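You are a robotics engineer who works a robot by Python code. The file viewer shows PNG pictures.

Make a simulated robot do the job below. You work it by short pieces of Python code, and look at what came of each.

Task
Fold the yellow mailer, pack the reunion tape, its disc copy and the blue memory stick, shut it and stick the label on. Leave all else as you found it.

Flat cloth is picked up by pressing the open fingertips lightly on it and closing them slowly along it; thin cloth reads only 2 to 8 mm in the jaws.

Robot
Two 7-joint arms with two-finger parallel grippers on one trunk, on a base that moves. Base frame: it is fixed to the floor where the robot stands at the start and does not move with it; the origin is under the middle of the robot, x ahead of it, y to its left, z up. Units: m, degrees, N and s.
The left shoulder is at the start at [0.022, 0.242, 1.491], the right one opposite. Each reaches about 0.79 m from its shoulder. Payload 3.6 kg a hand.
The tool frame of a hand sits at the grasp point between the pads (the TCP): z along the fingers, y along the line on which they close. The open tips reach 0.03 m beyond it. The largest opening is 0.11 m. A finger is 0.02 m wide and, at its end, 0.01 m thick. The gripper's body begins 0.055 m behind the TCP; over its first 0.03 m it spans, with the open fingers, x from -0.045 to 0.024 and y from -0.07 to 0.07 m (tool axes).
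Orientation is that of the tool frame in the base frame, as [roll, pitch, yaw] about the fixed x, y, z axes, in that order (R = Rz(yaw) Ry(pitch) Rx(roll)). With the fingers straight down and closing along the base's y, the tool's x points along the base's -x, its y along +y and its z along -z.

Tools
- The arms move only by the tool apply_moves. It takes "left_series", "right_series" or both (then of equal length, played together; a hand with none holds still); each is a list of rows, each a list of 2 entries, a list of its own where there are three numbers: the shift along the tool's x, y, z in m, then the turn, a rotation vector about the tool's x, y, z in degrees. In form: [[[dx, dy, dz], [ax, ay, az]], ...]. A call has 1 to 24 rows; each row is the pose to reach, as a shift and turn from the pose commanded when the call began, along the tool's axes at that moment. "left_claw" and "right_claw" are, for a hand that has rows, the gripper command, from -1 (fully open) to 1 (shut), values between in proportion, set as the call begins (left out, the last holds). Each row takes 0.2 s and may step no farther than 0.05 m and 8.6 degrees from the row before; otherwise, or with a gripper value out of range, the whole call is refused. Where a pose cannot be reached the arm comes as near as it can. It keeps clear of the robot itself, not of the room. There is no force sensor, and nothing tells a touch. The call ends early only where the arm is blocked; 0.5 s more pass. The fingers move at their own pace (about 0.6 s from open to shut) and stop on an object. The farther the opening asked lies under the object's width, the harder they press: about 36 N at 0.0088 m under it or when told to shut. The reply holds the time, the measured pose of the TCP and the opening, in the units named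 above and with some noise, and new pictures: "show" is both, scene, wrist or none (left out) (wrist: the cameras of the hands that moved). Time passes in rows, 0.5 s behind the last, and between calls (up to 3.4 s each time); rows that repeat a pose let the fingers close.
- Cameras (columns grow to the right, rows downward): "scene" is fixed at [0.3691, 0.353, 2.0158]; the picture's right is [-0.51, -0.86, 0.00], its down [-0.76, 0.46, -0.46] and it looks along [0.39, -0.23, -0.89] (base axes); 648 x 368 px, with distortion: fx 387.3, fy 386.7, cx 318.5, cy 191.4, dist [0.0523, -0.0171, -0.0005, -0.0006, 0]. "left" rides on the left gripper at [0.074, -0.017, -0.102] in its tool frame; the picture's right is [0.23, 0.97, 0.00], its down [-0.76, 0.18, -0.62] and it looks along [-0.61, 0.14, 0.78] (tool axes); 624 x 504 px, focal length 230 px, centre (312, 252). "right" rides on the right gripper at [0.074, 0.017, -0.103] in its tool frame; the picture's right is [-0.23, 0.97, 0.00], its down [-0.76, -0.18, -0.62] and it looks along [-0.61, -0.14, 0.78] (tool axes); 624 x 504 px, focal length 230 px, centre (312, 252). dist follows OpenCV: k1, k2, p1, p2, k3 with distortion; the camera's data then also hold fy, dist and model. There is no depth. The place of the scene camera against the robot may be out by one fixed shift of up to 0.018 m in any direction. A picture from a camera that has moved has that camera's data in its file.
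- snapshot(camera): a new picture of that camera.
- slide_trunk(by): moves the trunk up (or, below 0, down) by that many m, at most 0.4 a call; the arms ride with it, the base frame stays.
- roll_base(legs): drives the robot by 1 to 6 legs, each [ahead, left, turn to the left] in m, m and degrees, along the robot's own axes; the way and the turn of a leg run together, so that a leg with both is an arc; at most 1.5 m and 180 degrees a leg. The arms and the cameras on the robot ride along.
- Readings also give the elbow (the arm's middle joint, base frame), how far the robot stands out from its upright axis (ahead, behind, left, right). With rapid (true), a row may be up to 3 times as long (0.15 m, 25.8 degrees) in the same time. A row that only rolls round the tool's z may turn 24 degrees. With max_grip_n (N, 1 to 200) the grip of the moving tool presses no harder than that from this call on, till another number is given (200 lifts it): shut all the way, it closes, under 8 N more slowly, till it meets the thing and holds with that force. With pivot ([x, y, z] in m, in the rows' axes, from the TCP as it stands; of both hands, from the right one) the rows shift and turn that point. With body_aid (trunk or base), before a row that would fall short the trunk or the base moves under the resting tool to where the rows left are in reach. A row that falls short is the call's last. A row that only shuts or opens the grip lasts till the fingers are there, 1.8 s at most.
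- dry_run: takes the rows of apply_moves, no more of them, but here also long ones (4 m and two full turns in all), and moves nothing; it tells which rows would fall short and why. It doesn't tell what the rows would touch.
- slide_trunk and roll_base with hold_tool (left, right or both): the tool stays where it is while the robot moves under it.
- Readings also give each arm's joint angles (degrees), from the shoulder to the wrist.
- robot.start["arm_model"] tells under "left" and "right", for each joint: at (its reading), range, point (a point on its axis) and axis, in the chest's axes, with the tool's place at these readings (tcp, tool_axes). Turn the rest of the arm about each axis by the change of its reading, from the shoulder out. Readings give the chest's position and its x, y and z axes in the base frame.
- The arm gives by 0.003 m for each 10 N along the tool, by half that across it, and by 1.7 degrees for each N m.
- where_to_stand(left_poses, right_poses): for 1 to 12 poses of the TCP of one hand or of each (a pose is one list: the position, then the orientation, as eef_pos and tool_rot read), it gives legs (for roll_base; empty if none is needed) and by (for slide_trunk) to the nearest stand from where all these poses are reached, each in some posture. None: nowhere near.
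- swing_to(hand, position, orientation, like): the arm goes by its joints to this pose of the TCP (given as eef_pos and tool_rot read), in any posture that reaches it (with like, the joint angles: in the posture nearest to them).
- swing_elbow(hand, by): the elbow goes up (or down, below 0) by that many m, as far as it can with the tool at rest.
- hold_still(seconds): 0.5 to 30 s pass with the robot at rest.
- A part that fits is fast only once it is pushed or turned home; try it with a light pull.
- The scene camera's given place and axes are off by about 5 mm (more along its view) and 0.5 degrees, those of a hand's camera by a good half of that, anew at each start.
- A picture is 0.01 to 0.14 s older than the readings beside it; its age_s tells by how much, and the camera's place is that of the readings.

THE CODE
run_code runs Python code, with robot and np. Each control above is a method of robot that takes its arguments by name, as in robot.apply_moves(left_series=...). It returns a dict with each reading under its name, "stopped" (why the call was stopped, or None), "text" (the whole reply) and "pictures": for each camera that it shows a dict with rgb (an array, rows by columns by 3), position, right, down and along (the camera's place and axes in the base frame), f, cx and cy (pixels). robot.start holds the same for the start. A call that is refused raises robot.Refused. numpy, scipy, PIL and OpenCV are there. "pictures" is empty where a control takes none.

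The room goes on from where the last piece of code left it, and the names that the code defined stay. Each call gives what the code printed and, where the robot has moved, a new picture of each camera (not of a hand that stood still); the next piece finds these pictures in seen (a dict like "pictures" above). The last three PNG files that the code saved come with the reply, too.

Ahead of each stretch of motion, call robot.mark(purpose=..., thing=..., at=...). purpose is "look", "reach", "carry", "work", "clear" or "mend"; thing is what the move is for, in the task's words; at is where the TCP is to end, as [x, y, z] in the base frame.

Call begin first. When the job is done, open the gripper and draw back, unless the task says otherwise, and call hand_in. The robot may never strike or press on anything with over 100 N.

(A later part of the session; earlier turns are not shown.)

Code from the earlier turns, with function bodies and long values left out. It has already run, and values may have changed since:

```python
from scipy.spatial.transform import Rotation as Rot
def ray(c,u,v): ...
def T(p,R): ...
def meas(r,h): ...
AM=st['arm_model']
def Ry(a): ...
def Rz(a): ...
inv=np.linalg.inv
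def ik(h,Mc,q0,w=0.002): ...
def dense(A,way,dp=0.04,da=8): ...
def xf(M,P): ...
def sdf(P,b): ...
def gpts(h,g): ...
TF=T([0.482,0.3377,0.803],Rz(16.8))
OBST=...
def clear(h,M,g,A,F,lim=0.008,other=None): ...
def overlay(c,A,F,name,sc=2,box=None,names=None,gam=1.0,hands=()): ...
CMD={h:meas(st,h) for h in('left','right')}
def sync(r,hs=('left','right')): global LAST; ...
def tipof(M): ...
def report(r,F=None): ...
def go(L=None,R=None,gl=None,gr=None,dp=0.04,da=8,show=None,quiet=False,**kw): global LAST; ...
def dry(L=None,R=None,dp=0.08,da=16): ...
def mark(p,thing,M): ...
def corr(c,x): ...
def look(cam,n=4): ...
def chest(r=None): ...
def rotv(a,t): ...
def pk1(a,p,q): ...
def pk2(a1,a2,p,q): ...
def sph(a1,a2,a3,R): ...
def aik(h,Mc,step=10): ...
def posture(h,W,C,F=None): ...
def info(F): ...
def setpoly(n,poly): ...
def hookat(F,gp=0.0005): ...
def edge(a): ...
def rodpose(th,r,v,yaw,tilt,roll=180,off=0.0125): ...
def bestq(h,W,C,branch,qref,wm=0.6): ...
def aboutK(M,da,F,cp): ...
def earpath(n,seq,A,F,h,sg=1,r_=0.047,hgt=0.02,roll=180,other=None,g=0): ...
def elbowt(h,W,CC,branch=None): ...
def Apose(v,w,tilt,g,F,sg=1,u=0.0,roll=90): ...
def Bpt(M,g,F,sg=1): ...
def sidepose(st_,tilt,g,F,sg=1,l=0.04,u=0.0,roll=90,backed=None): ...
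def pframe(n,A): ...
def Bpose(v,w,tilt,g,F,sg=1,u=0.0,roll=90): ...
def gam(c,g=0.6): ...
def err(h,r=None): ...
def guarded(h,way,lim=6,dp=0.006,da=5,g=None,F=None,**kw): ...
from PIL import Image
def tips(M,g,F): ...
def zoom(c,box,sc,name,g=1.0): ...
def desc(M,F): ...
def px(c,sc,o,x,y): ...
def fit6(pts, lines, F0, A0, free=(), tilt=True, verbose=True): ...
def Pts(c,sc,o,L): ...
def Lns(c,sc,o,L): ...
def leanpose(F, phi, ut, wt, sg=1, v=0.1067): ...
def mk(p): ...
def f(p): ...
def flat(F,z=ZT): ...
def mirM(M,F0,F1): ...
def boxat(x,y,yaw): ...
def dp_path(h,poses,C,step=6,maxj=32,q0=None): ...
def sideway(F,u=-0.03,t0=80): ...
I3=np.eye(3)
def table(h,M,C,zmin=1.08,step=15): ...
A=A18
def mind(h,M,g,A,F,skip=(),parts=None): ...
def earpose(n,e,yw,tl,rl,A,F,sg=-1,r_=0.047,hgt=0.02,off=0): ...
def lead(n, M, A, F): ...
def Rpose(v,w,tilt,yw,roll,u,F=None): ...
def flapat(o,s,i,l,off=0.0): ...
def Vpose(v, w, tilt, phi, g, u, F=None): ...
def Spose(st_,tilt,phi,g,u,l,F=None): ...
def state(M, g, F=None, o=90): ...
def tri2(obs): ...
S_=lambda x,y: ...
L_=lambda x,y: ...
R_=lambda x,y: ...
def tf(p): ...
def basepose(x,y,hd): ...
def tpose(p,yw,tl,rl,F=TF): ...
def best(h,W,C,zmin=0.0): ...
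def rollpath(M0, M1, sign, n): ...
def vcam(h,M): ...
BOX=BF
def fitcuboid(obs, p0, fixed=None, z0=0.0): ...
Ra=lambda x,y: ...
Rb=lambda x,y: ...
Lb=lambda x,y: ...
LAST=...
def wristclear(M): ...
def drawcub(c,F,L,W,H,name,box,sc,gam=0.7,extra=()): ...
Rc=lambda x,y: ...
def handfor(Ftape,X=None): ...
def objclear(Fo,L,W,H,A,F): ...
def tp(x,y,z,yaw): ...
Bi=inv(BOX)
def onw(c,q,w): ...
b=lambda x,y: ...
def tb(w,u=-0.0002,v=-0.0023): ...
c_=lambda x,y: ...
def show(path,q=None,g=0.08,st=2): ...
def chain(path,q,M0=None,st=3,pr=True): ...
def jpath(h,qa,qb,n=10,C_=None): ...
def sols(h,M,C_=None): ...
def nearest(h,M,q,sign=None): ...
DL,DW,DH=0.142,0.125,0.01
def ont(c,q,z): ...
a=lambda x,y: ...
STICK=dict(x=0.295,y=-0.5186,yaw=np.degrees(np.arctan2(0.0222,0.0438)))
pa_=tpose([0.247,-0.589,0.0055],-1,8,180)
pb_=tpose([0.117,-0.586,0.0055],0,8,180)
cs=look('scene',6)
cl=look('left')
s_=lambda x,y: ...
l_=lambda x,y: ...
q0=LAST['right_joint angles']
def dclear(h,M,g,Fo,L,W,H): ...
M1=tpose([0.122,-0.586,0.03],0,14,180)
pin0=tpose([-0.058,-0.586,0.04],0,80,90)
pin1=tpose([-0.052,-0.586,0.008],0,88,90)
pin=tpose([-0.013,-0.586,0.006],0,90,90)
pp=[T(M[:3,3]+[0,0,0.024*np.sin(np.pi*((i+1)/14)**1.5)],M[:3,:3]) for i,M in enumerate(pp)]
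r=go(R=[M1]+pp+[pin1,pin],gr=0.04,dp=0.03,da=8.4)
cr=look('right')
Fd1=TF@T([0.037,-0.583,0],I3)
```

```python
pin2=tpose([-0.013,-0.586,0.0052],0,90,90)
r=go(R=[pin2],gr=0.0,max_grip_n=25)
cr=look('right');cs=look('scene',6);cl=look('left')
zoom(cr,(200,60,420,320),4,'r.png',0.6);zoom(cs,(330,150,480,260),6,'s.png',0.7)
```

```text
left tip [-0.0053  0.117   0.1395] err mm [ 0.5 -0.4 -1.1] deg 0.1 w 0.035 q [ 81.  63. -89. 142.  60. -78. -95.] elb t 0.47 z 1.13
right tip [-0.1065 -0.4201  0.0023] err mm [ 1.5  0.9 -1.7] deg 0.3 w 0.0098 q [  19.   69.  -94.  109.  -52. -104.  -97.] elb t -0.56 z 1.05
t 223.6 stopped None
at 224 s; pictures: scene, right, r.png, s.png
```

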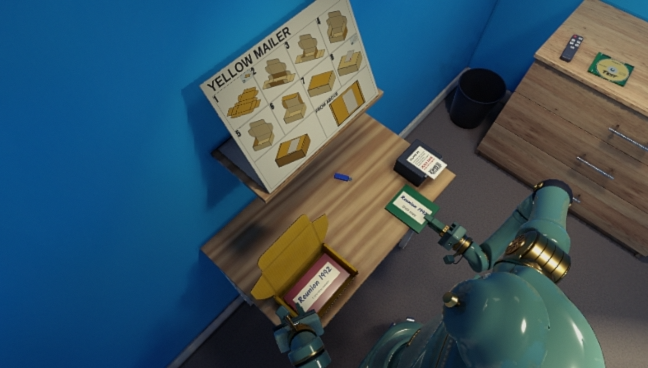

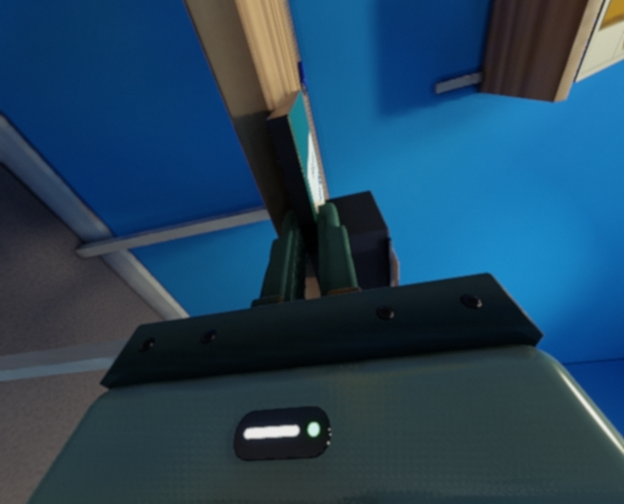

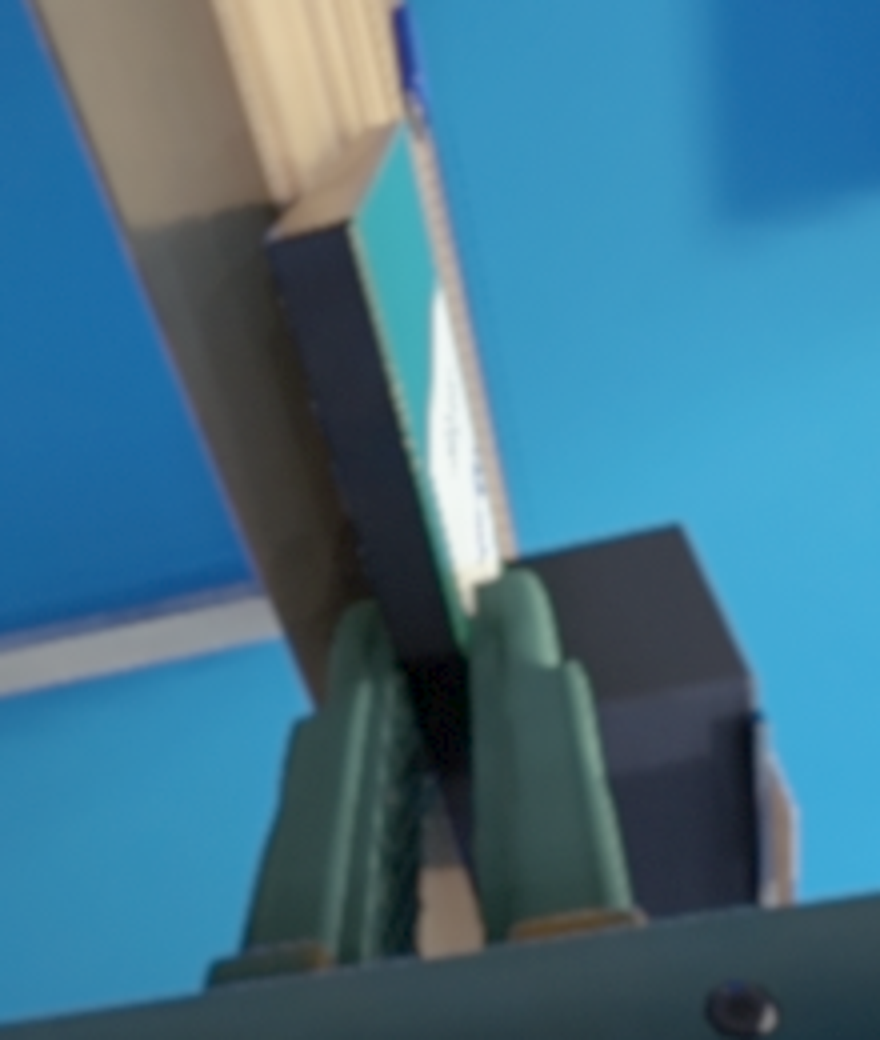

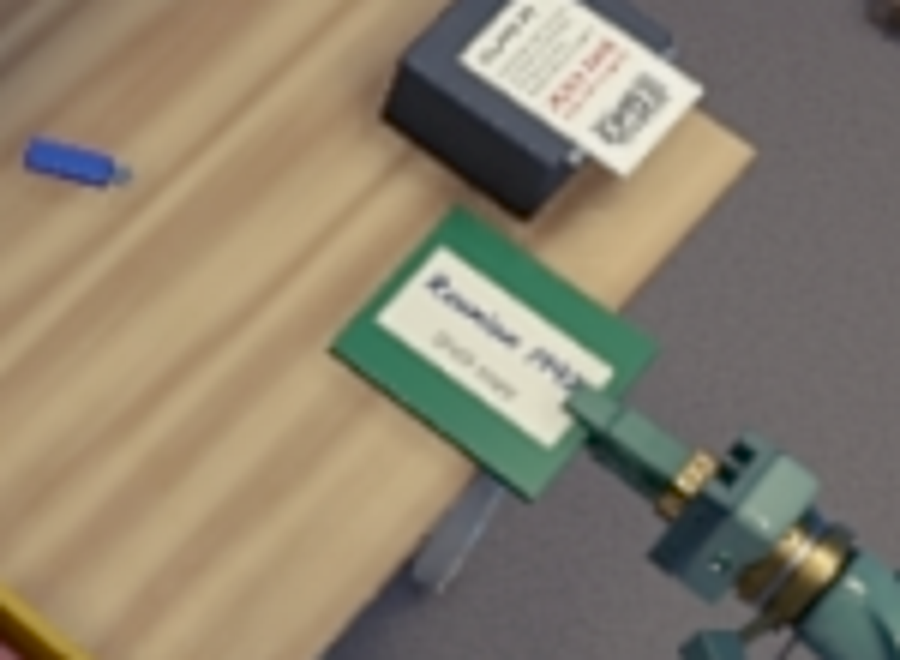

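```python
DL,DW,DH=0.139,0.123,0.0098
Mm=meas(LAST,'right');ptip=tf(tipof(Mm));print(ptip)
XD=inv(Mm)@TF@T([0.0375,-0.5835,ptip[2]-DH/2],Rz(0));print(XD.round(4))
C=chest();q0=LAST['right_joint angles']
def evalp(P,g=0.01,X=XD,dims=None):
    for M in P:
        L_,W_,H_=dims or (DL,DW,DH)
        cs_=xf(inv(TF)@M@X,[[sx*L_/2,sy*W_/2,0] for sx in(-1,1) for sy in(-1,1)])
        print('   ',desc(M,TF)[:48],'zmin %.3f'%cs_[:,2].min(),objclear(M@X,L_,W_,H_,A,BOX),clear('right',M,g,A,BOX,other=('left',CMD['left'],0.035)))
S1=tpose([-0.013,-0.584,0.035],1,89,90);S2=tpose([0.015,-0.555,0.135],18,84,90)
_,qc=chain([S1,S2],q0,st=2)
for E in (tpose([0.07,-0.34,0.17],88,60,90),tpose([0.06,-0.36,0.17],86,60,90),tpose([0.08,-0.27,0.16],90,60,90)):
    qd=nearest('right',E,[65,50,-70,110,-85,50,-150],1);print(qc.round(),qd.round());evalp(jpath('right',qc,qd,8))
```

```text
[-0.0115 -0.5851  0.0035]
[[ 0.      1.      0.0052  0.0016]
 [ 0.0017 -0.0052  1.     -0.0048]
 [ 1.      0.     -0.0017  0.079 ]
 [ 0.      0.      0.      1.    ]]
6 worst 0.0
   [-0.013 -0.585  0.02 ] [  19.   72.  -94.  113.  -52. -103.  -99.]
   [-0.006 -0.577  0.06 ] [  23.   80.  -95.  122.  -57.  -94. -104.]
   [ 0.008 -0.562  0.11 ] [  27.   91.  -92.  132.  -65.  -77. -108.]
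   [ 0.015 -0.555  0.135] [  28.   97.  -89.  135.  -69.  -69. -108.]
[  28.   97.  -89.  135.  -69.  -69. -108.] [-51. 129.  29. 117.   4.  32. 143.]
    tip [ 0.034 -0.594  0.107] tilt 72 head 14 xaxis zmin 0.035 (0.1977, 'wR') []
    tip [ 0.048 -0.622  0.091] tilt 62 head 13 xaxis zmin -0.017 (0.2524, 'wR') []
    tip [ 0.062 -0.63   0.083] tilt 53 head 14 xaxis zmin -0.032 (0.302, 'wR') []
    tip [ 0.076 -0.615  0.082] tilt 45 head 21 xaxis zmin -0.017 (0.2625, 'base') []
    tip [ 0.087 -0.573  0.087] tilt 40 head 34 xaxis zmin -0.016 (0.1894, 'wR') []
    tip [ 0.091 -0.508  0.1  ] tilt 40 head 53 xaxis zmin -0.029 (0.1092, 'wR') []
    tip [ 0.086 -0.427  0.125] tilt 47 head 73 xaxis zmin 0.007 (0.0295, 'wR') []
    tip [ 0.07 -0.34  0.17] tilt 60 head 88 xaxis [- zmin 0.107 (0.0409, 'lid') []
[  28.   97.  -89.  135.  -69.  -69. -108.] [-45. 127.  22. 120.   8.  33. 138.]
    tip [ 0.032 -0.592  0.105] tilt 72 head 14 xaxis zmin 0.032 (0.1965, 'wR') []
    tip [ 0.043 -0.618  0.087] tilt 61 head 13 xaxis zmin -0.022 (0.2502, 'wR') []
    tip [ 0.053 -0.626  0.077] tilt 52 head 15 xaxis zmin -0.038 (0.3002, 'wR') []
    tip [ 0.062 -0.612  0.076] tilt 44 head 21 xaxis zmin -0.023 (0.2591, 'base') []
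    tip [ 0.07  -0.574  0.082] tilt 40 head 35 xaxis zmin -0.023 (0.1962, 'wR') []
    tip [ 0.074 -0.515  0.097] tilt 40 head 54 xaxis zmin -0.033 (0.1213, 'wR') []
    tip [ 0.071 -0.44   0.125] tilt 47 head 72 xaxis zmin 0.007 (0.048, 'wR') []
    tip [ 0.06 -0.36  0.17] tilt 60 head 86 xaxis [- zmin 0.107 (0.0418, 'sR') []
[  28.   97.  -89.  135.  -69.  -69. -108.] [  70.   53.  -75.  114.  -80.   48. -152.]
    tip [ 0.04  -0.519  0.114] tilt 80 head 25 xaxis zmin 0.088 (0.1129, 'wR') []
    tip [ 0.061 -0.479  0.1  ] tilt 77 head 32 xaxis zmin 0.067 (0.0741, 'wR') []
    tip [ 0.078 -0.437  0.095] tilt 75 head 41 xaxis zmin 0.056 (0.0348, 'sR') []
    tip [ 0.09  -0.395  0.096] tilt 72 head 50 xaxis zmin 0.052 (-0.0063, 'sR') []
    tip [ 0.096 -0.356  0.104] tilt 69 head 60 xaxis zmin 0.056 (-0.0061, 'sR') []
    tip [ 0.096 -0.322  0.118] tilt 67 head 70 xaxis zmin 0.066 (-0.0061, 'lid') []
    tip [ 0.09  -0.293  0.137] tilt 63 head 80 xaxis zmin 0.080 (0.0015, 'lid') []
    tip [ 0.08 -0.27  0.16] tilt 60 head 90 xaxis [- zmin 0.096 (0.0323, 'lid') []
at 224 s; pictures: none, as the robot has not moved
```

```python
rg=np.array(AM['right']['range'])
def marg(q,h='right'): r_=np.array(AM[h]['range']);return min((q-r_[:,0]).min(),(r_[:,1]-q).min())
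res=[]
for S in ((0.015,-0.555,0.135,18,84),(0.03,-0.55,0.17,25,88),(0.02,-0.53,0.16,35,90),(0.03,-0.5,0.17,42,86),(0.0,-0.52,0.15,40,90)):
    S2=tpose(S[:3],S[3],S[4],90);_,qc=chain([S1,S2],q0,pr=False)
    for Ee in ((0.08,-0.27,0.16,90,60),(0.06,-0.27,0.17,90,60),(0.07,-0.24,0.15,90,60),(0.05,-0.3,0.17,90,60)):
        E=tpose(Ee[:3],Ee[3],Ee[4],90)
        for seed in ([65,50,-70,110,-85,50,-150],[45,45,-45,110,-98,70,-150]):
            qd,e,an=ik('right',inv(C)@E,np.array(seed,float))
            JP=jpath('right',qc,qd,12);oc=min(objclear(M@XD,DL,DW,DH,A,BOX)[0] for M in JP);hc=min(mind('right',M,0.01,A,BOX)[0] for M in JP[5:])
            res.append((round(min(oc,hc),3),S,Ee,qc.round().astype(int).tolist(),qd.round().astype(int).tolist(),round(marg(qc)),round(marg(qd))))
for x in sorted(res,reverse=True)[:14]: print(x)
```

```text
(-0.003, (0.03, -0.55, 0.17, 25, 88), (0.05, -0.3, 0.17, 90, 60), [30, 101, -84, 134, -79, -63, -99], [63, 60, -68, 122, -81, 50, -153], 10, 19)
(-0.003, (0.015, -0.555, 0.135, 18, 84), (0.06, -0.27, 0.17, 90, 60), [28, 97, -89, 135, -69, -69, -108], [46, 46, -45, 119, -102, 68, -149], 9, 23)
(-0.003, (0.015, -0.555, 0.135, 18, 84), (0.05, -0.3, 0.17, 90, 60), [28, 97, -89, 135, -69, -69, -108], [42, 52, -41, 122, -97, 68, -153], 9, 19)
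(-0.005, (0.03, -0.55, 0.17, 25, 88), (0.05, -0.3, 0.17, 90, 60), [30, 101, -84, 134, -79, -63, -99], [42, 52, -41, 122, -97, 68, -153], 10, 19)
(-0.005, (0.015, -0.555, 0.135, 18, 84), (0.07, -0.24, 0.15, 90, 60), [28, 97, -89, 135, -69, -69, -108], [47, 41, -48, 115, -106, 67, -148], 9, 24)
(-0.005, (0.015, -0.555, 0.135, 18, 84), (0.06, -0.27, 0.17, 90, 60), [28, 97, -89, 135, -69, -69, -108], [65, 54, -69, 119, -86, 50, -147], 9, 25)
(-0.006, (0.03, -0.5, 0.17, 42, 86), (0.08, -0.27, 0.16, 90, 60), [34, 99, -80, 131, -103, -47, -86], [65, 52, -69, 114, -84, 51, -152], 13, 20)
(-0.006, (0.03, -0.5, 0.17, 42, 86), (0.08, -0.27, 0.16, 90, 60), [34, 99, -80, 131, -103, -47, -86], [47, 44, -46, 114, -101, 69, -153], 13, 19)
(-0.006, (0.03, -0.5, 0.17, 42, 86), (0.07, -0.24, 0.15, 90, 60), [34, 99, -80, 131, -103, -47, -86], [65, 48, -72, 115, -90, 47, -145], 13, 27)
(-0.006, (0.03, -0.5, 0.17, 42, 86), (0.07, -0.24, 0.15, 90, 60), [34, 99, -80, 131, -103, -47, -86], [47, 41, -48, 115, -106, 67, -148], 13, 24)
(-0.006, (0.03, -0.5, 0.17, 42, 86), (0.06, -0.27, 0.17, 90, 60), [34, 99, -80, 131, -103, -47, -86], [65, 54, -69, 119, -86, 50, -147], 13, 25)
(-0.006, (0.03, -0.5, 0.17, 42, 86), (0.06, -0.27, 0.17, 90, 60), [34, 99, -80, 131, -103, -47, -86], [46, 46, -45, 119, -102, 68, -149], 13, 23)
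(-0.006, (0.03, -0.5, 0.17, 42, 86), (0.05, -0.3, 0.17, 90, 60), [34, 99, -80, 131, -103, -47, -86], [63, 60, -68, 122, -81, 50, -153], 13, 19)
(-0.006, (0.03, -0.5, 0.17, 42, 86), (0.05, -0.3, 0.17, 90, 60), [34, 99, -80, 131, -103, -47, -86], [42, 52, -41, 122, -97, 68, -153], 13, 19)
at 224 s; pictures: none, as the robot has not moved
```

```python
res=[]
starts={}
for S in ((0.015,-0.555,0.135,18,84),(0.03,-0.56,0.18,22,86),(0.03,-0.56,0.17,40,84)):
    starts[S]=chain([S1,tpose(S[:3],S[3],S[4],90)],q0,pr=False)[1]
for x_ in (0.05,0.08):
 for y_ in (-0.36,-0.40,-0.44):
  for hd in (85,95):
   for tl in (50,58):
    E=tpose([x_,y_,0.16],hd,tl,90)
    ss=[s for s in sols('right',E) if s[0][5]>15 and -130<s[0][4]<-30 and s[0][0]>10 and s[1]>8]
    if not ss: continue
    qd=max(ss,key=lambda s:s[1])[0]
    for S,qc in starts.items():
        JP=jpath('right',qc,qd,10);oc=min(objclear(M@XD,DL,DW,DH,A,BOX)[0] for M in JP[3:])
        zm=min(xf(inv(TF)@M@XD,[[sx*DL/2,sy*DW/2,0] for sx in(-1,1) for sy in(-1,1)])[:,2].min() for M in JP)
        res.append((round(float(min(oc,zm)),3),round(float(zm),3),S,(x_,y_,hd,tl),qd.round().astype(int).tolist(),round(marg(qd))))
for x in sorted(res,reverse=True)[:24]: print(x)
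```

```text
(0.033, 0.035, (0.03, -0.56, 0.17, 40, 84), (0.05, -0.4, 85, 50), [45, 71, -44, 123, -88, 66, -158], 14)
(0.026, 0.026, (0.03, -0.56, 0.17, 40, 84), (0.08, -0.4, 85, 50), [54, 68, -51, 116, -87, 68, -160], 12)
(0.024, 0.047, (0.03, -0.56, 0.18, 22, 86), (0.08, -0.4, 85, 50), [54, 68, -51, 116, -87, 68, -160], 12)
(0.021, 0.056, (0.03, -0.56, 0.18, 22, 86), (0.05, -0.4, 85, 50), [45, 71, -44, 123, -88, 66, -158], 14)
(0.015, 0.038, (0.015, -0.555, 0.135, 18, 84), (0.08, -0.4, 85, 50), [54, 68, -51, 116, -87, 68, -160], 12)
(0.01, 0.075, (0.03, -0.56, 0.18, 22, 86), (0.05, -0.36, 85, 50), [92, 70, -98, 125, -77, 45, -150], 19)
(0.009, 0.05, (0.015, -0.555, 0.135, 18, 84), (0.05, -0.4, 85, 50), [45, 71, -44, 123, -88, 66, -158], 14)
(0.004, 0.06, (0.03, -0.56, 0.17, 40, 84), (0.05, -0.36, 85, 50), [92, 70, -98, 125, -77, 45, -150], 19)
(0.003, 0.068, (0.03, -0.56, 0.18, 22, 86), (0.05, -0.36, 85, 58), [33, 61, -32, 123, -93, 67, -157], 15)
(0.003, 0.064, (0.015, -0.555, 0.135, 18, 84), (0.05, -0.36, 85, 50), [92, 70, -98, 125, -77, 45, -150], 19)
(0.002, 0.041, (0.03, -0.56, 0.17, 40, 84), (0.05, -0.36, 85, 58), [33, 61, -32, 123, -93, 67, -157], 15)
(0.002, 0.021, (0.03, -0.56, 0.17, 40, 84), (0.05, -0.36, 95, 50), [55, 62, -53, 118, -91, 74, -163], 9)
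(0.001, 0.032, (0.03, -0.56, 0.17, 40, 84), (0.08, -0.36, 85, 58), [40, 58, -38, 116, -91, 68, -160], 12)
(-0.001, 0.037, (0.03, -0.56, 0.17, 40, 84), (0.08, -0.36, 85, 50), [55, 62, -53, 118, -94, 67, -152], 20)
(-0.002, 0.063, (0.015, -0.555, 0.135, 18, 84), (0.05, -0.36, 85, 58), [33, 61, -32, 123, -93, 67, -157], 15)
(-0.003, 0.059, (0.03, -0.56, 0.18, 22, 86), (0.08, -0.36, 85, 58), [40, 58, -38, 116, -91, 68, -160], 12)
(-0.003, 0.058, (0.03, -0.56, 0.18, 22, 86), (0.08, -0.36, 85, 50), [55, 62, -53, 118, -94, 67, -152], 20)
(-0.004, 0.047, (0.03, -0.56, 0.18, 22, 86), (0.05, -0.36, 95, 50), [55, 62, -53, 118, -91, 74, -163], 9)
(-0.006, 0.053, (0.015, -0.555, 0.135, 18, 84), (0.08, -0.36, 85, 50), [55, 62, -53, 118, -94, 67, -152], 20)
(-0.006, 0.051, (0.015, -0.555, 0.135, 18, 84), (0.08, -0.36, 85, 58), [40, 58, -38, 116, -91, 68, -160], 12)
(-0.006, 0.04, (0.015, -0.555, 0.135, 18, 84), (0.05, -0.36, 95, 50), [55, 62, -53, 118, -91, 74, -163], 9)
(-0.033, -0.033, (0.03, -0.56, 0.18, 22, 86), (0.05, -0.4, 95, 58), [119, 67, -135, 113, -36, 51, 159], 12)
(-0.04, -0.04, (0.03, -0.56, 0.18, 22, 86), (0.05, -0.44, 95, 58), [110, 74, -122, 110, -46, 62, 159], 13)
(-0.043, -0.043, (0.03, -0.56, 0.18, 22, 86), (0.08, -0.44, 95, 50), [123, 66, -135, 106, -45, 59, 163], 9)
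at 224 s; pictures: none, as the robot has not moved
```

```python
OBST['disp']=np.array([[0.037,0.178],[-0.778,-0.663],[0,0.072]])
def caseP(M,X=None): return xf(inv(TF)@M@(XD if X is None else X),[[sx*DL/2,sy*DW/2,z] for sx in(-1,0,1) for sy in(-1,0,1) for z in (0,DH)])
res=[]
for S in ((0.04,-0.53,0.17,30,72),(0.04,-0.53,0.18,35,78),(0.05,-0.52,0.19,35,70),(0.045,-0.51,0.18,45,76)):
    SS=tpose(S[:3],S[3],S[4],90);_,qc=chain([S1,tpose([0.01,-0.565,0.11],12,84,90),SS],q0,pr=False)
    for Ee in ((0.05,-0.41,0.18,75,52),(0.05,-0.39,0.18,80,52),(0.06,-0.43,0.19,70,50),(0.05,-0.38,0.18,84,52),(0.05,-0.40,0.19,82,48)):
        E=tpose(Ee[:3],Ee[3],Ee[4],90)
        ss=[s for s in sols('right',E) if s[0][5]>20 and -130<s[0][4]<-30 and s[0][0]>10 and s[1]>12]
        if not ss: continue
        qd=min(ss,key=lambda s:np.abs(s[0]-qc).sum()-3*s[1])[0]
        JP=jpath('right',qc,qd,10);oc=min(objclear(M@XD,DL,DW,DH,A,BOX)[0] for M in JP[3:]);zm=min(caseP(M)[:,2].min() for M in JP)
        sink=min(SS[2,3],E[2,3])-min(M[2,3] for M in JP)
        res.append((round(float(min(oc,zm)),3),round(float(zm),3),round(float(sink),3),S,Ee,qc.round().astype(int).tolist(),qd.round().astype(int).tolist(),round(marg(qc)),round(marg(qd))))
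for x in sorted(res,reverse=True)[:20]: print(x)
```

```text
(0.054, 0.102, 0.014, (0.05, -0.52, 0.19, 35, 70), (0.06, -0.43, 0.19, 70, 50), [33, 109, -66, 140, -81, -23, -105], [62, 84, -61, 129, -83, 49, -141], 4, 15)
(0.054, 0.098, 0.007, (0.04, -0.53, 0.17, 30, 72), (0.06, -0.43, 0.19, 70, 50), [32, 107, -73, 140, -72, -34, -112], [62, 84, -61, 129, -83, 49, -141], 4, 15)
(0.054, 0.091, 0.017, (0.04, -0.53, 0.18, 35, 78), (0.06, -0.43, 0.19, 70, 50), [30, 107, -72, 136, -91, -40, -93], [62, 84, -61, 129, -83, 49, -141], 8, 15)
(0.054, 0.088, 0.013, (0.045, -0.51, 0.18, 45, 76), (0.06, -0.43, 0.19, 70, 50), [26, 105, -63, 132, -112, -33, -75], [62, 84, -61, 129, -83, 49, -141], 12, 15)
(0.047, 0.095, 0.019, (0.05, -0.52, 0.19, 35, 70), (0.05, -0.41, 0.18, 75, 52), [33, 109, -66, 140, -81, -23, -105], [63, 81, -65, 129, -80, 48, -146], 4, 15)
(0.047, 0.08, 0.021, (0.045, -0.51, 0.18, 45, 76), (0.05, -0.41, 0.18, 75, 52), [26, 105, -63, 132, -112, -33, -75], [63, 81, -65, 129, -80, 48, -146], 12, 15)
(0.046, 0.083, 0.023, (0.04, -0.53, 0.18, 35, 78), (0.05, -0.41, 0.18, 75, 52), [30, 107, -72, 136, -91, -40, -93], [63, 81, -65, 129, -80, 48, -146], 8, 15)
(0.045, 0.092, 0.013, (0.04, -0.53, 0.17, 30, 72), (0.05, -0.41, 0.18, 75, 52), [32, 107, -73, 140, -72, -34, -112], [63, 81, -65, 129, -80, 48, -146], 4, 15)
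(0.043, 0.093, 0.021, (0.05, -0.52, 0.19, 35, 70), (0.05, -0.4, 0.19, 82, 48), [33, 109, -66, 140, -81, -23, -105], [70, 76, -66, 126, -83, 60, -150], 4, 18)
(0.042, 0.089, 0.014, (0.04, -0.53, 0.17, 30, 72), (0.05, -0.4, 0.19, 82, 48), [32, 107, -73, 140, -72, -34, -112], [70, 76, -66, 126, -83, 60, -150], 4, 18)
(0.039, 0.079, 0.025, (0.04, -0.53, 0.18, 35, 78), (0.05, -0.4, 0.19, 82, 48), [30, 107, -72, 136, -91, -40, -93], [70, 76, -66, 126, -83, 60, -150], 8, 18)
(0.039, 0.075, 0.022, (0.045, -0.51, 0.18, 45, 76), (0.05, -0.4, 0.19, 82, 48), [26, 105, -63, 132, -112, -33, -75], [70, 76, -66, 126, -83, 60, -150], 12, 18)
(0.036, 0.093, 0.022, (0.05, -0.52, 0.19, 35, 70), (0.05, -0.39, 0.18, 80, 52), [33, 109, -66, 140, -81, -23, -105], [66, 77, -68, 127, -81, 52, -149], 4, 17)
(0.035, 0.089, 0.016, (0.04, -0.53, 0.17, 30, 72), (0.05, -0.39, 0.18, 80, 52), [32, 107, -73, 140, -72, -34, -112], [66, 77, -68, 127, -81, 52, -149], 4, 17)
(0.032, 0.089, 0.026, (0.05, -0.52, 0.19, 35, 70), (0.05, -0.38, 0.18, 84, 52), [33, 109, -66, 140, -81, -23, -105], [69, 74, -69, 125, -80, 55, -153], 4, 19)
(0.032, 0.08, 0.027, (0.04, -0.53, 0.18, 35, 78), (0.05, -0.39, 0.18, 80, 52), [30, 107, -72, 136, -91, -40, -93], [66, 77, -68, 127, -81, 52, -149], 8, 17)
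(0.03, 0.071, 0.027, (0.045, -0.51, 0.18, 45, 76), (0.05, -0.39, 0.18, 80, 52), [26, 105, -63, 132, -112, -33, -75], [41, 71, -38, 127, -90, 62, -148], 12, 17)
(0.029, 0.085, 0.019, (0.04, -0.53, 0.17, 30, 72), (0.05, -0.38, 0.18, 84, 52), [32, 107, -73, 140, -72, -34, -112], [69, 74, -69, 125, -80, 55, -153], 4, 19)
(0.028, 0.074, 0.032, (0.04, -0.53, 0.18, 35, 78), (0.05, -0.38, 0.18, 84, 52), [30, 107, -72, 136, -91, -40, -93], [69, 74, -69, 125, -80, 55, -153], 8, 19)
(0.026, 0.065, 0.031, (0.045, -0.51, 0.18, 45, 76), (0.05, -0.38, 0.18, 84, 52), [26, 105, -63, 132, -112, -33, -75], [46, 69, -43, 125, -90, 65, -152], 12, 19)
at 224 s; pictures: none, as the robot has not moved
```

```python
def dcase(u,v,w,sl,yaw=90): return BOX@T([u,v,w],Rz(yaw)@Ry(sl))@T([-DL/2,0,0],I3)
def dpose(*a,**k): return dcase(*a,**k)@inv(XD)
SS=tpose([0.045,-0.53,0.17],35,78,90);Sm=tpose([0.008,-0.567,0.105],12,85,90);E=tpose([0.06,-0.43,0.19],70,50,90)
qd=ik('right',inv(C)@E,np.array([62,84,-61,129,-83,49,-141.]))[0]
hovD=dpose(0.003,0.075,0.072,30)
after=[tpose([0.066,-0.37,0.178],88,52,90),tpose([0.086,-0.28,0.158],90,57,90),hovD]
evalp(dense(CMD['right'],[S1,Sm,SS],0.05,15));evalp(dense(E,after+[dpose(0.003,0.083,0.027,30)],0.04,10));chain(after+[dpose(0.003,0.083,0.027,30)],qd,E,st=3)
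mark('carry','disc copy',dpose(0.003,0.083,0.027,30))
r=go(R=[S1,Sm,SS],dp=0.03,da=8)
C=chest();qd=ik('right',inv(C)@E,qd)[0];evalp(jpath('right',r['right_joint angles'],qd,8));print(qd.round())
```

```text
tip [-0.013 -0.584  0.035] tilt 89 head 1 xaxis  zmin 0.028 (0.229, 'wR') []
    tip [-0.002 -0.575  0.07 ] tilt 87 head 6 xaxis  zmin 0.059 (0.2016, 'wR') []
    tip [ 0.008 -0.567  0.105] tilt 85 head 12 xaxis zmin 0.090 (0.1777, 'wR') []
    tip [ 0.027 -0.548  0.137] tilt 82 head 23 xaxis zmin 0.115 (0.1431, 'wR') []
    tip [ 0.045 -0.53   0.17 ] tilt 78 head 35 xaxis zmin 0.140 (0.1223, 'wR') []
    tip [ 0.063 -0.4    0.184] tilt 51 head 79 xaxis zmin 0.106 (0.0364, 'wR') []
    tip [ 0.066 -0.37   0.178] tilt 52 head 88 xaxis zmin 0.101 (0.036, 'sR') []
    tip [ 0.073 -0.34   0.171] tilt 54 head 89 xaxis zmin 0.097 (0.0341, 'F') []
    tip [ 0.079 -0.31   0.165] tilt 55 head 89 xaxis zmin 0.093 (0.0301, 'F') []
    tip [ 0.086 -0.28   0.158] tilt 57 head 90 xaxis zmin 0.089 (0.0248, 'lid') []
    tip [ 0.091 -0.25   0.151] tilt 58 head 90 xaxis zmin 0.084 (0.019, 'lid') []
    tip [ 0.095 -0.22   0.144] tilt 59 head 90 xaxis zmin 0.079 (0.0132, 'lid') []
    tip [ 0.1   -0.19   0.137] tilt 60 head 90 xaxis zmin 0.073 (0.0078, 'lid') []
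    tip [ 0.1   -0.186  0.114] tilt 60 head 90 xaxis zmin 0.051 (0.0048, 'K') []
    tip [ 0.1   -0.182  0.092] tilt 60 head 90 xaxis zmin 0.028 (0.0033, 'K') []
14 worst 0.0
   [ 0.062 -0.415  0.187] [  62.   80.  -62.  127.  -83.   53. -145.]
   [ 0.066 -0.37   0.178] [  65.   68.  -63.  119.  -82.   63. -158.]
   [ 0.081 -0.302  0.163] [  65.   56.  -66.  115.  -87.   58. -152.]
   [ 0.093 -0.235  0.147] [  65.   44.  -69.  110.  -92.   53. -146.]
   [ 0.1   -0.186  0.114] [  62.   35.  -72.  103.  -95.   48. -145.]
   [ 0.1   -0.182  0.092] [  60.   34.  -72.  101.  -95.   47. -148.]
left tip [-0.0052  0.117   0.1394] err mm [ 0.6 -0.4 -1.2] deg 0.1 w 0.035 q [ 81.  63. -89. 142.  60. -78. -95.] elb t 0.47 z 1.13
right tip [-0.0493 -0.363   0.1666] err mm [ 0.7  2.  -2.1] deg 0.1 w 0.0098 q [ 33. 103. -76. 134. -92. -38. -94.] elb t -0.59 z 1.22
t 225.8 stopped None
    tip [ 0.061 -0.52   0.159] tilt 74 head 36 xaxis zmin 0.120 (0.1049, 'wR') []
    tip [ 0.072 -0.509  0.153] tilt 70 head 38 xaxis zmin 0.106 (0.0933, 'wR') []
    tip [ 0.079 -0.497  0.151] tilt 66 head 41 xaxis zmin 0.095 (0.0858, 'wR') []
    tip [ 0.083 -0.484  0.152] tilt 62 head 45 xaxis zmin 0.090 (0.0814, 'wR') []
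    tip [ 0.084 -0.47   0.157] tilt 58 head 50 xaxis zmin 0.088 (0.0773, 'wR') []
    tip [ 0.08  -0.455  0.165] tilt 55 head 56 xaxis zmin 0.091 (0.069, 'sR') []
    tip [ 0.072 -0.442  0.176] tilt 52 head 62 xaxis zmin 0.099 (0.0632, 'wR') []
    tip [ 0.06 -0.43  0.19] tilt 50 head 70 xaxis [- zmin 0.110 (0.0536, 'wR') []
[  62.   84.  -61.  129.  -83.   49. -141.]
at 226 s; pictures: scene, right
```

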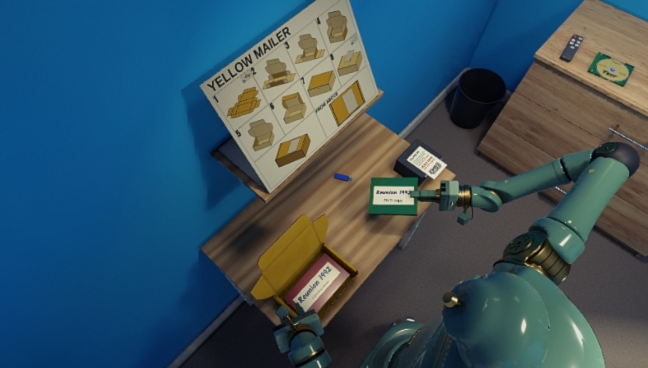

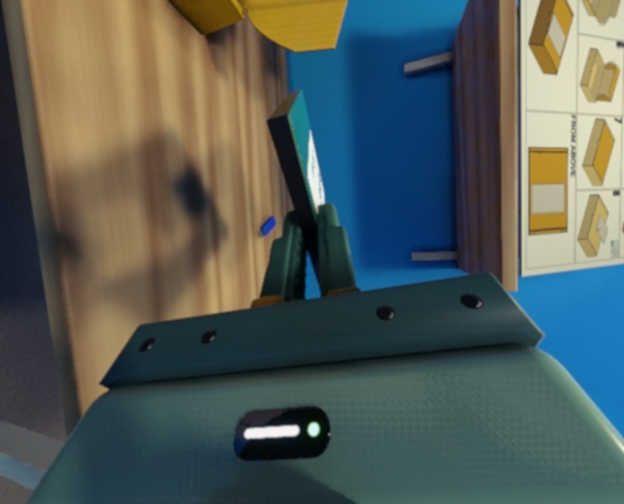

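```python
cb=look('right',10);im=Image.fromarray(cb['rgb'][0:290,510:624]).rotate(90,expand=True);im.resize((im.width*5,im.height*5),Image.LANCZOS).save('board.png')
def rpy(M): return [float(x) for x in Rot.from_matrix(M[:3,:3]).as_euler('xyz',degrees=True)]
def swing(h,M,like):
    global LAST
    r=robot.swing_to(hand=h,position=[float(x) for x in M[:3,3]],orientation=rpy(M),like=[float(x) for x in like]);LAST=r;CMD[h]=M
    if r['stopped']: print(r['text']);sync(r,(h,))
    report(r);return r
r=swing('right',E,qd)
if not r['stopped'] and r['right_joint angles'][5]>0:
    hovD=dpose(0.0,0.073,0.072,30);after[-1]=hovD
    r=go(R=after,dp=0.035)
cl=look('left');Mm=meas(r,'right');drawcub(cl,Mm@XD,DL,DW,DH,'l.png',(230,20,600,340),3)
```

```text
Traceback (most recent call last):
  File "code183", line 8, in <module>
    r=swing('right',E,qd)
  File "code183", line 5, in swing
    r=robot.swing_to(hand=h,position=[float(x) for x in M[:3,3]],orientation=rpy(M),like=[float(x) for x in like]);LAST=r;CMD[h]=M
Refused: it found no way there; nothing moved
at 226 s; pictures: scene, board.png
```

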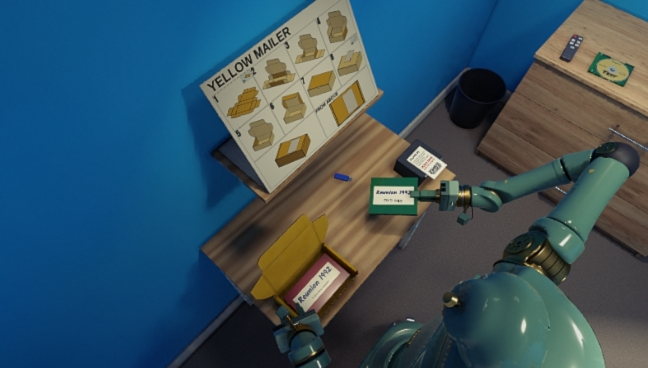

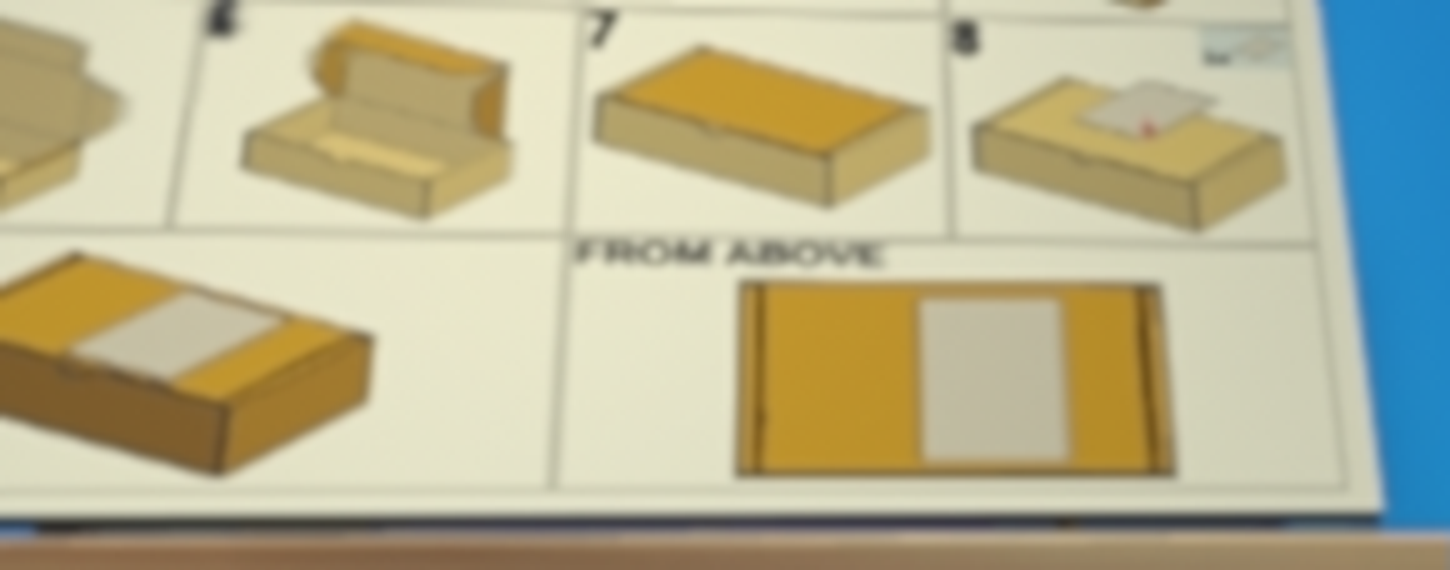

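```python
qc=np.array(LAST['right_joint angles']);JP=jpath('right',qc,qd,8)
dry(R=JP,dp=0.04,da=8.5)
hovD=dpose(0.0,0.073,0.072,30);after[-1]=hovD
dry(R=JP+after+[dpose(0.003,0.083,0.027,30)],dp=0.04,da=8.5)
chain(JP+after+[dpose(0.003,0.083,0.027,30)],qc,st=2)
print(LAST['text'])
```

```text
8 rows: every row is in reach
19 rows: every row is in reach
25 worst 0.0001
   [ 0.061 -0.52   0.159] [  34.  101.  -72.  133.  -90.  -28. -100.]
   [ 0.079 -0.497  0.151] [  37.   96.  -64.  132.  -88.   -6. -111.]
   [ 0.084 -0.47   0.157] [  42.   91.  -58.  131.  -86.   16. -123.]
   [ 0.08  -0.455  0.165] [  45.   88.  -55.  130.  -85.   28. -129.]
   [ 0.072 -0.442  0.176] [  48.   86.  -53.  130.  -85.   39. -135.]
   [ 0.06 -0.43  0.19] [  52.   83.  -51.  129.  -84.   51. -141.]
   [ 0.063 -0.4    0.184] [  55.   74.  -53.  125.  -85.   59. -149.]
   [ 0.066 -0.37   0.178] [  58.   66.  -55.  119.  -86.   66. -157.]
   [ 0.076 -0.325  0.168] [  59.   58.  -57.  117.  -90.   64. -154.]
   [ 0.086 -0.28   0.158] [  59.   50.  -60.  113.  -93.   61. -151.]
   [ 0.091 -0.236  0.147] [  59.   43.  -62.  110.  -97.   58. -147.]
   [ 0.097 -0.192  0.137] [  59.   35.  -64.  106. -101.   55. -144.]
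   [ 0.1   -0.182  0.092] [  56.   33.  -66.  101. -100.   52. -149.]
   [ 0.1   -0.182  0.092] [  56.   33.  -66.  101. -100.   52. -149.]
t: 225.8
left_eef_pos: [0.5624, 0.32, 0.9664]
left_tool_rot: [-179.4, -40.7, -7.7]
left_width: 0.035
left_joint angles: [81.4, 62.8, -89.3, 141.5, 59.9, -77.5, -95.2]
left_elbow: [0.2767, 0.5703, 1.1331]
right_eef_pos: [0.6602, -0.1776, 0.9771]
right_tool_rot: [102.0, -0.1, 141.8]
right_width: 0.0098
right_joint angles: [33.1, 103.3, -75.5, 133.7, -91.5, -38.1, -94.4]
right_elbow: [0.4317, -0.487, 1.2247]
right joints allow a turn about the tool's z of: [260.0, -80.0]
trunk travel left (down, up): [-0.3, 0.463]
robot x, y, heading: [0.2093, 0.0213, 17.5]
stands out: [0.465, 0.291, 0.567, 0.618]
chest position: [0.2585, 0.0356, 1.1846]
chest axes: [[0.9433, 0.2968, -0.1489], [-0.3002, 0.9539, 0.0], [0.142, 0.0447, 0.9889]]
at 226 s; pictures: scene
```

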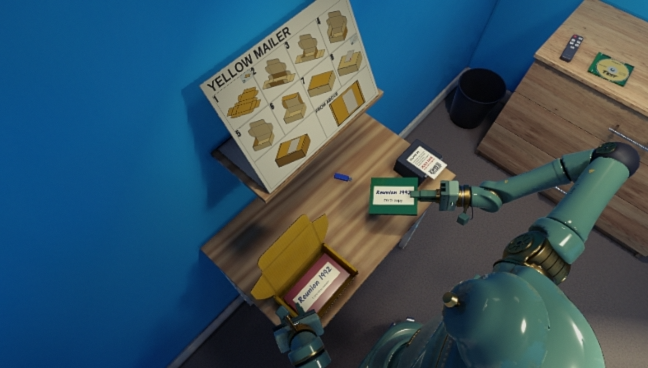

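```python
r=go(R=JP+after,dp=0.036,da=8.5)
cl=look('left');Mm=meas(r,'right');drawcub(cl,Mm@XD,DL,DW,DH,'l.png',(230,20,600,340),3)
cr=look('right');overlay(cr,A,BOX,'r.png',2.2,(100,0,560,340),gam=0.7)
```

```text
left tip [-0.0051  0.1169  0.1395] err mm [ 0.7 -0.5 -1.1] deg 0.1 w 0.035 q [ 81.  63. -89. 142.  60. -78. -95.] elb t 0.47 z 1.13
right tip [ 0.0039 -0.0251  0.1326] err mm [ 2.3  2.  -2.8] deg 0.2 w 0.0098 q [  59.   35.  -64.  106. -102.   56. -144.] elb t -0.43 z 1.02
t 229.8 stopped None
at 230 s; pictures: scene, right, l.png, r.png
```

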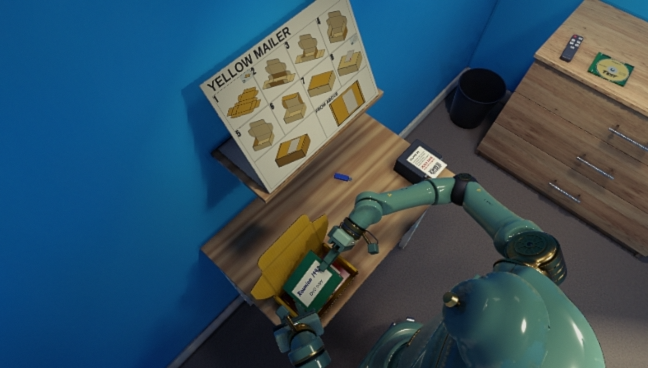

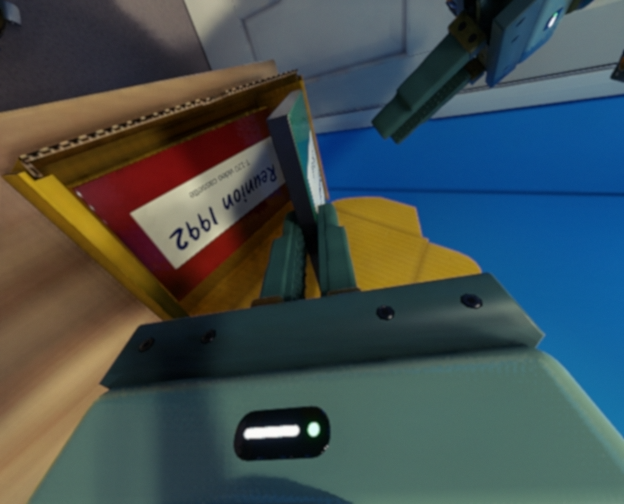

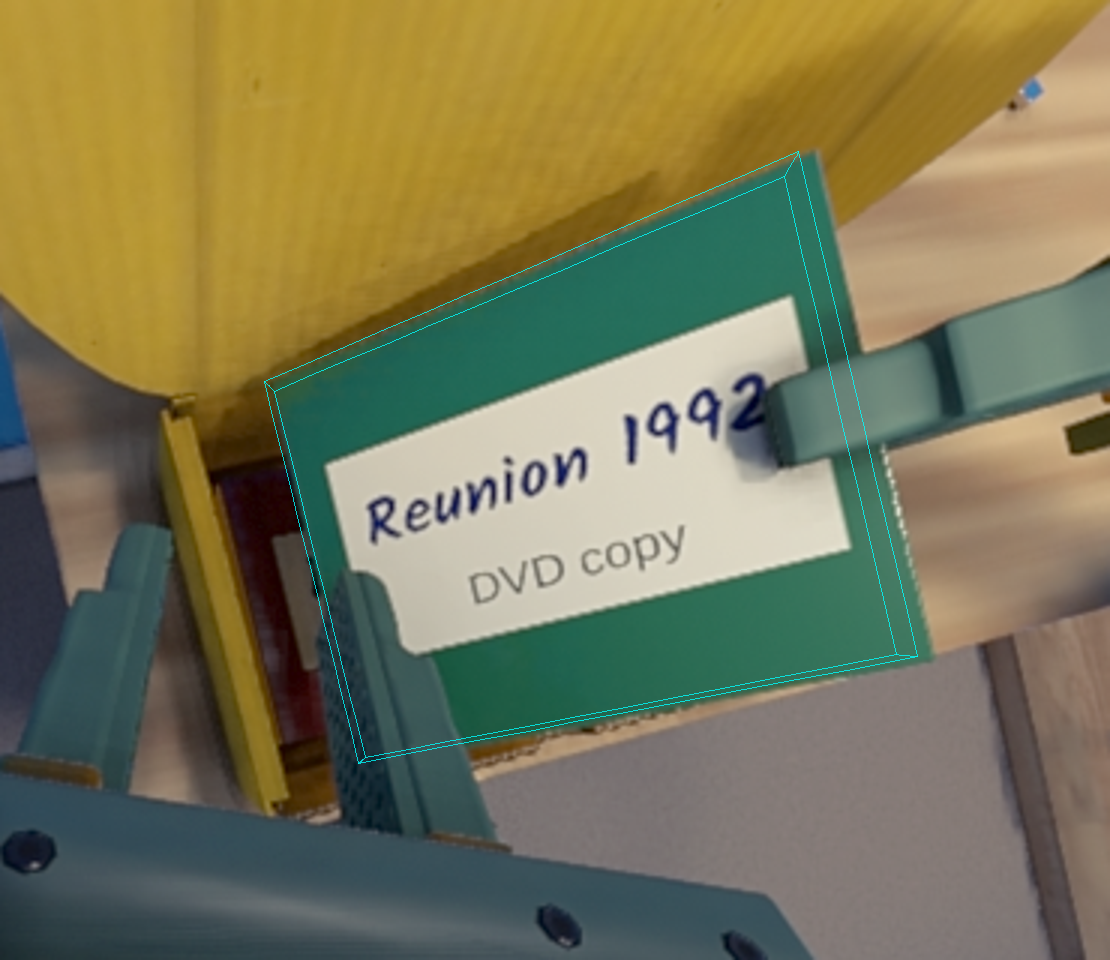

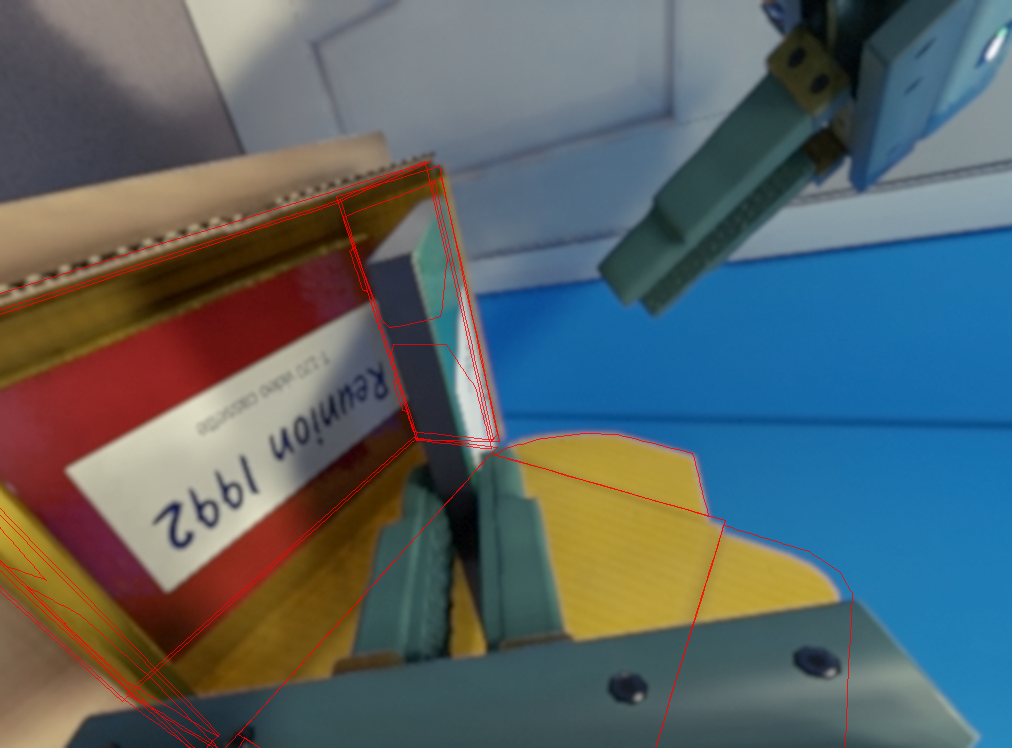

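```python
def onplane(c,q,F,z=0):
    d=ray(c,*q);n=F[:3,2];t=((F[:3,3]+n*z-c['position'])@n)/(d@n);return c['position']+t*d
cl=look('left',8);zoom(cl,(270,60,560,310),4.2,'c.png',0.7)
Fc_=Mm@XD;l_=lambda x,y:px(cl,3,(230,20),x,y)
for n,q in[('far back',l_(270,385)),('near back',l_(815,152)),('near front',l_(931,659)),('front',l_(470,746))]:
    p=onplane(cl,q,Fc_,DH);print(n,xf(Bi,p)[0].round(4),xf(inv(Fc_),p)[0].round(4))
r_=lambda x,y:px(cr,2.2,(100,0),x,y)
p,e=tri2([(cl,l_(931,659)),(cr,r_(415,255))]);print('near front tri',xf(Bi,p),e)
for n,q,w in[('K top left',l_(192,398),.0625),('F top',l_(300,820),.0605),('F top',l_(520,752),.0605),('lw back',l_(190,418),.0635),('lw front',l_(289,797),.0635)]: print(n,onw(cl,q,w))
```

```text
far back [0.0624 0.0787 0.0787] [ 0.068  -0.0598  0.0098]
near back [ 0.0622 -0.043   0.1487] [-0.0723 -0.06    0.0098]
near front [-0.0604 -0.0424  0.1481] [-0.0718  0.0626  0.0098]
front [-0.0601  0.0507  0.0946] [0.0356 0.0626 0.0098]
near front tri [[-0.0589 -0.04    0.15  ]] 0.0009734203585970863
K top left [0.0699 0.1009 0.0625]
F top [-0.0746  0.0998  0.0605]
F top [-0.0725  0.0178  0.0605]
lw back [0.0631 0.1033 0.0635]
lw front [-0.0656  0.102   0.0635]
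at 230 s; pictures: c.png
```

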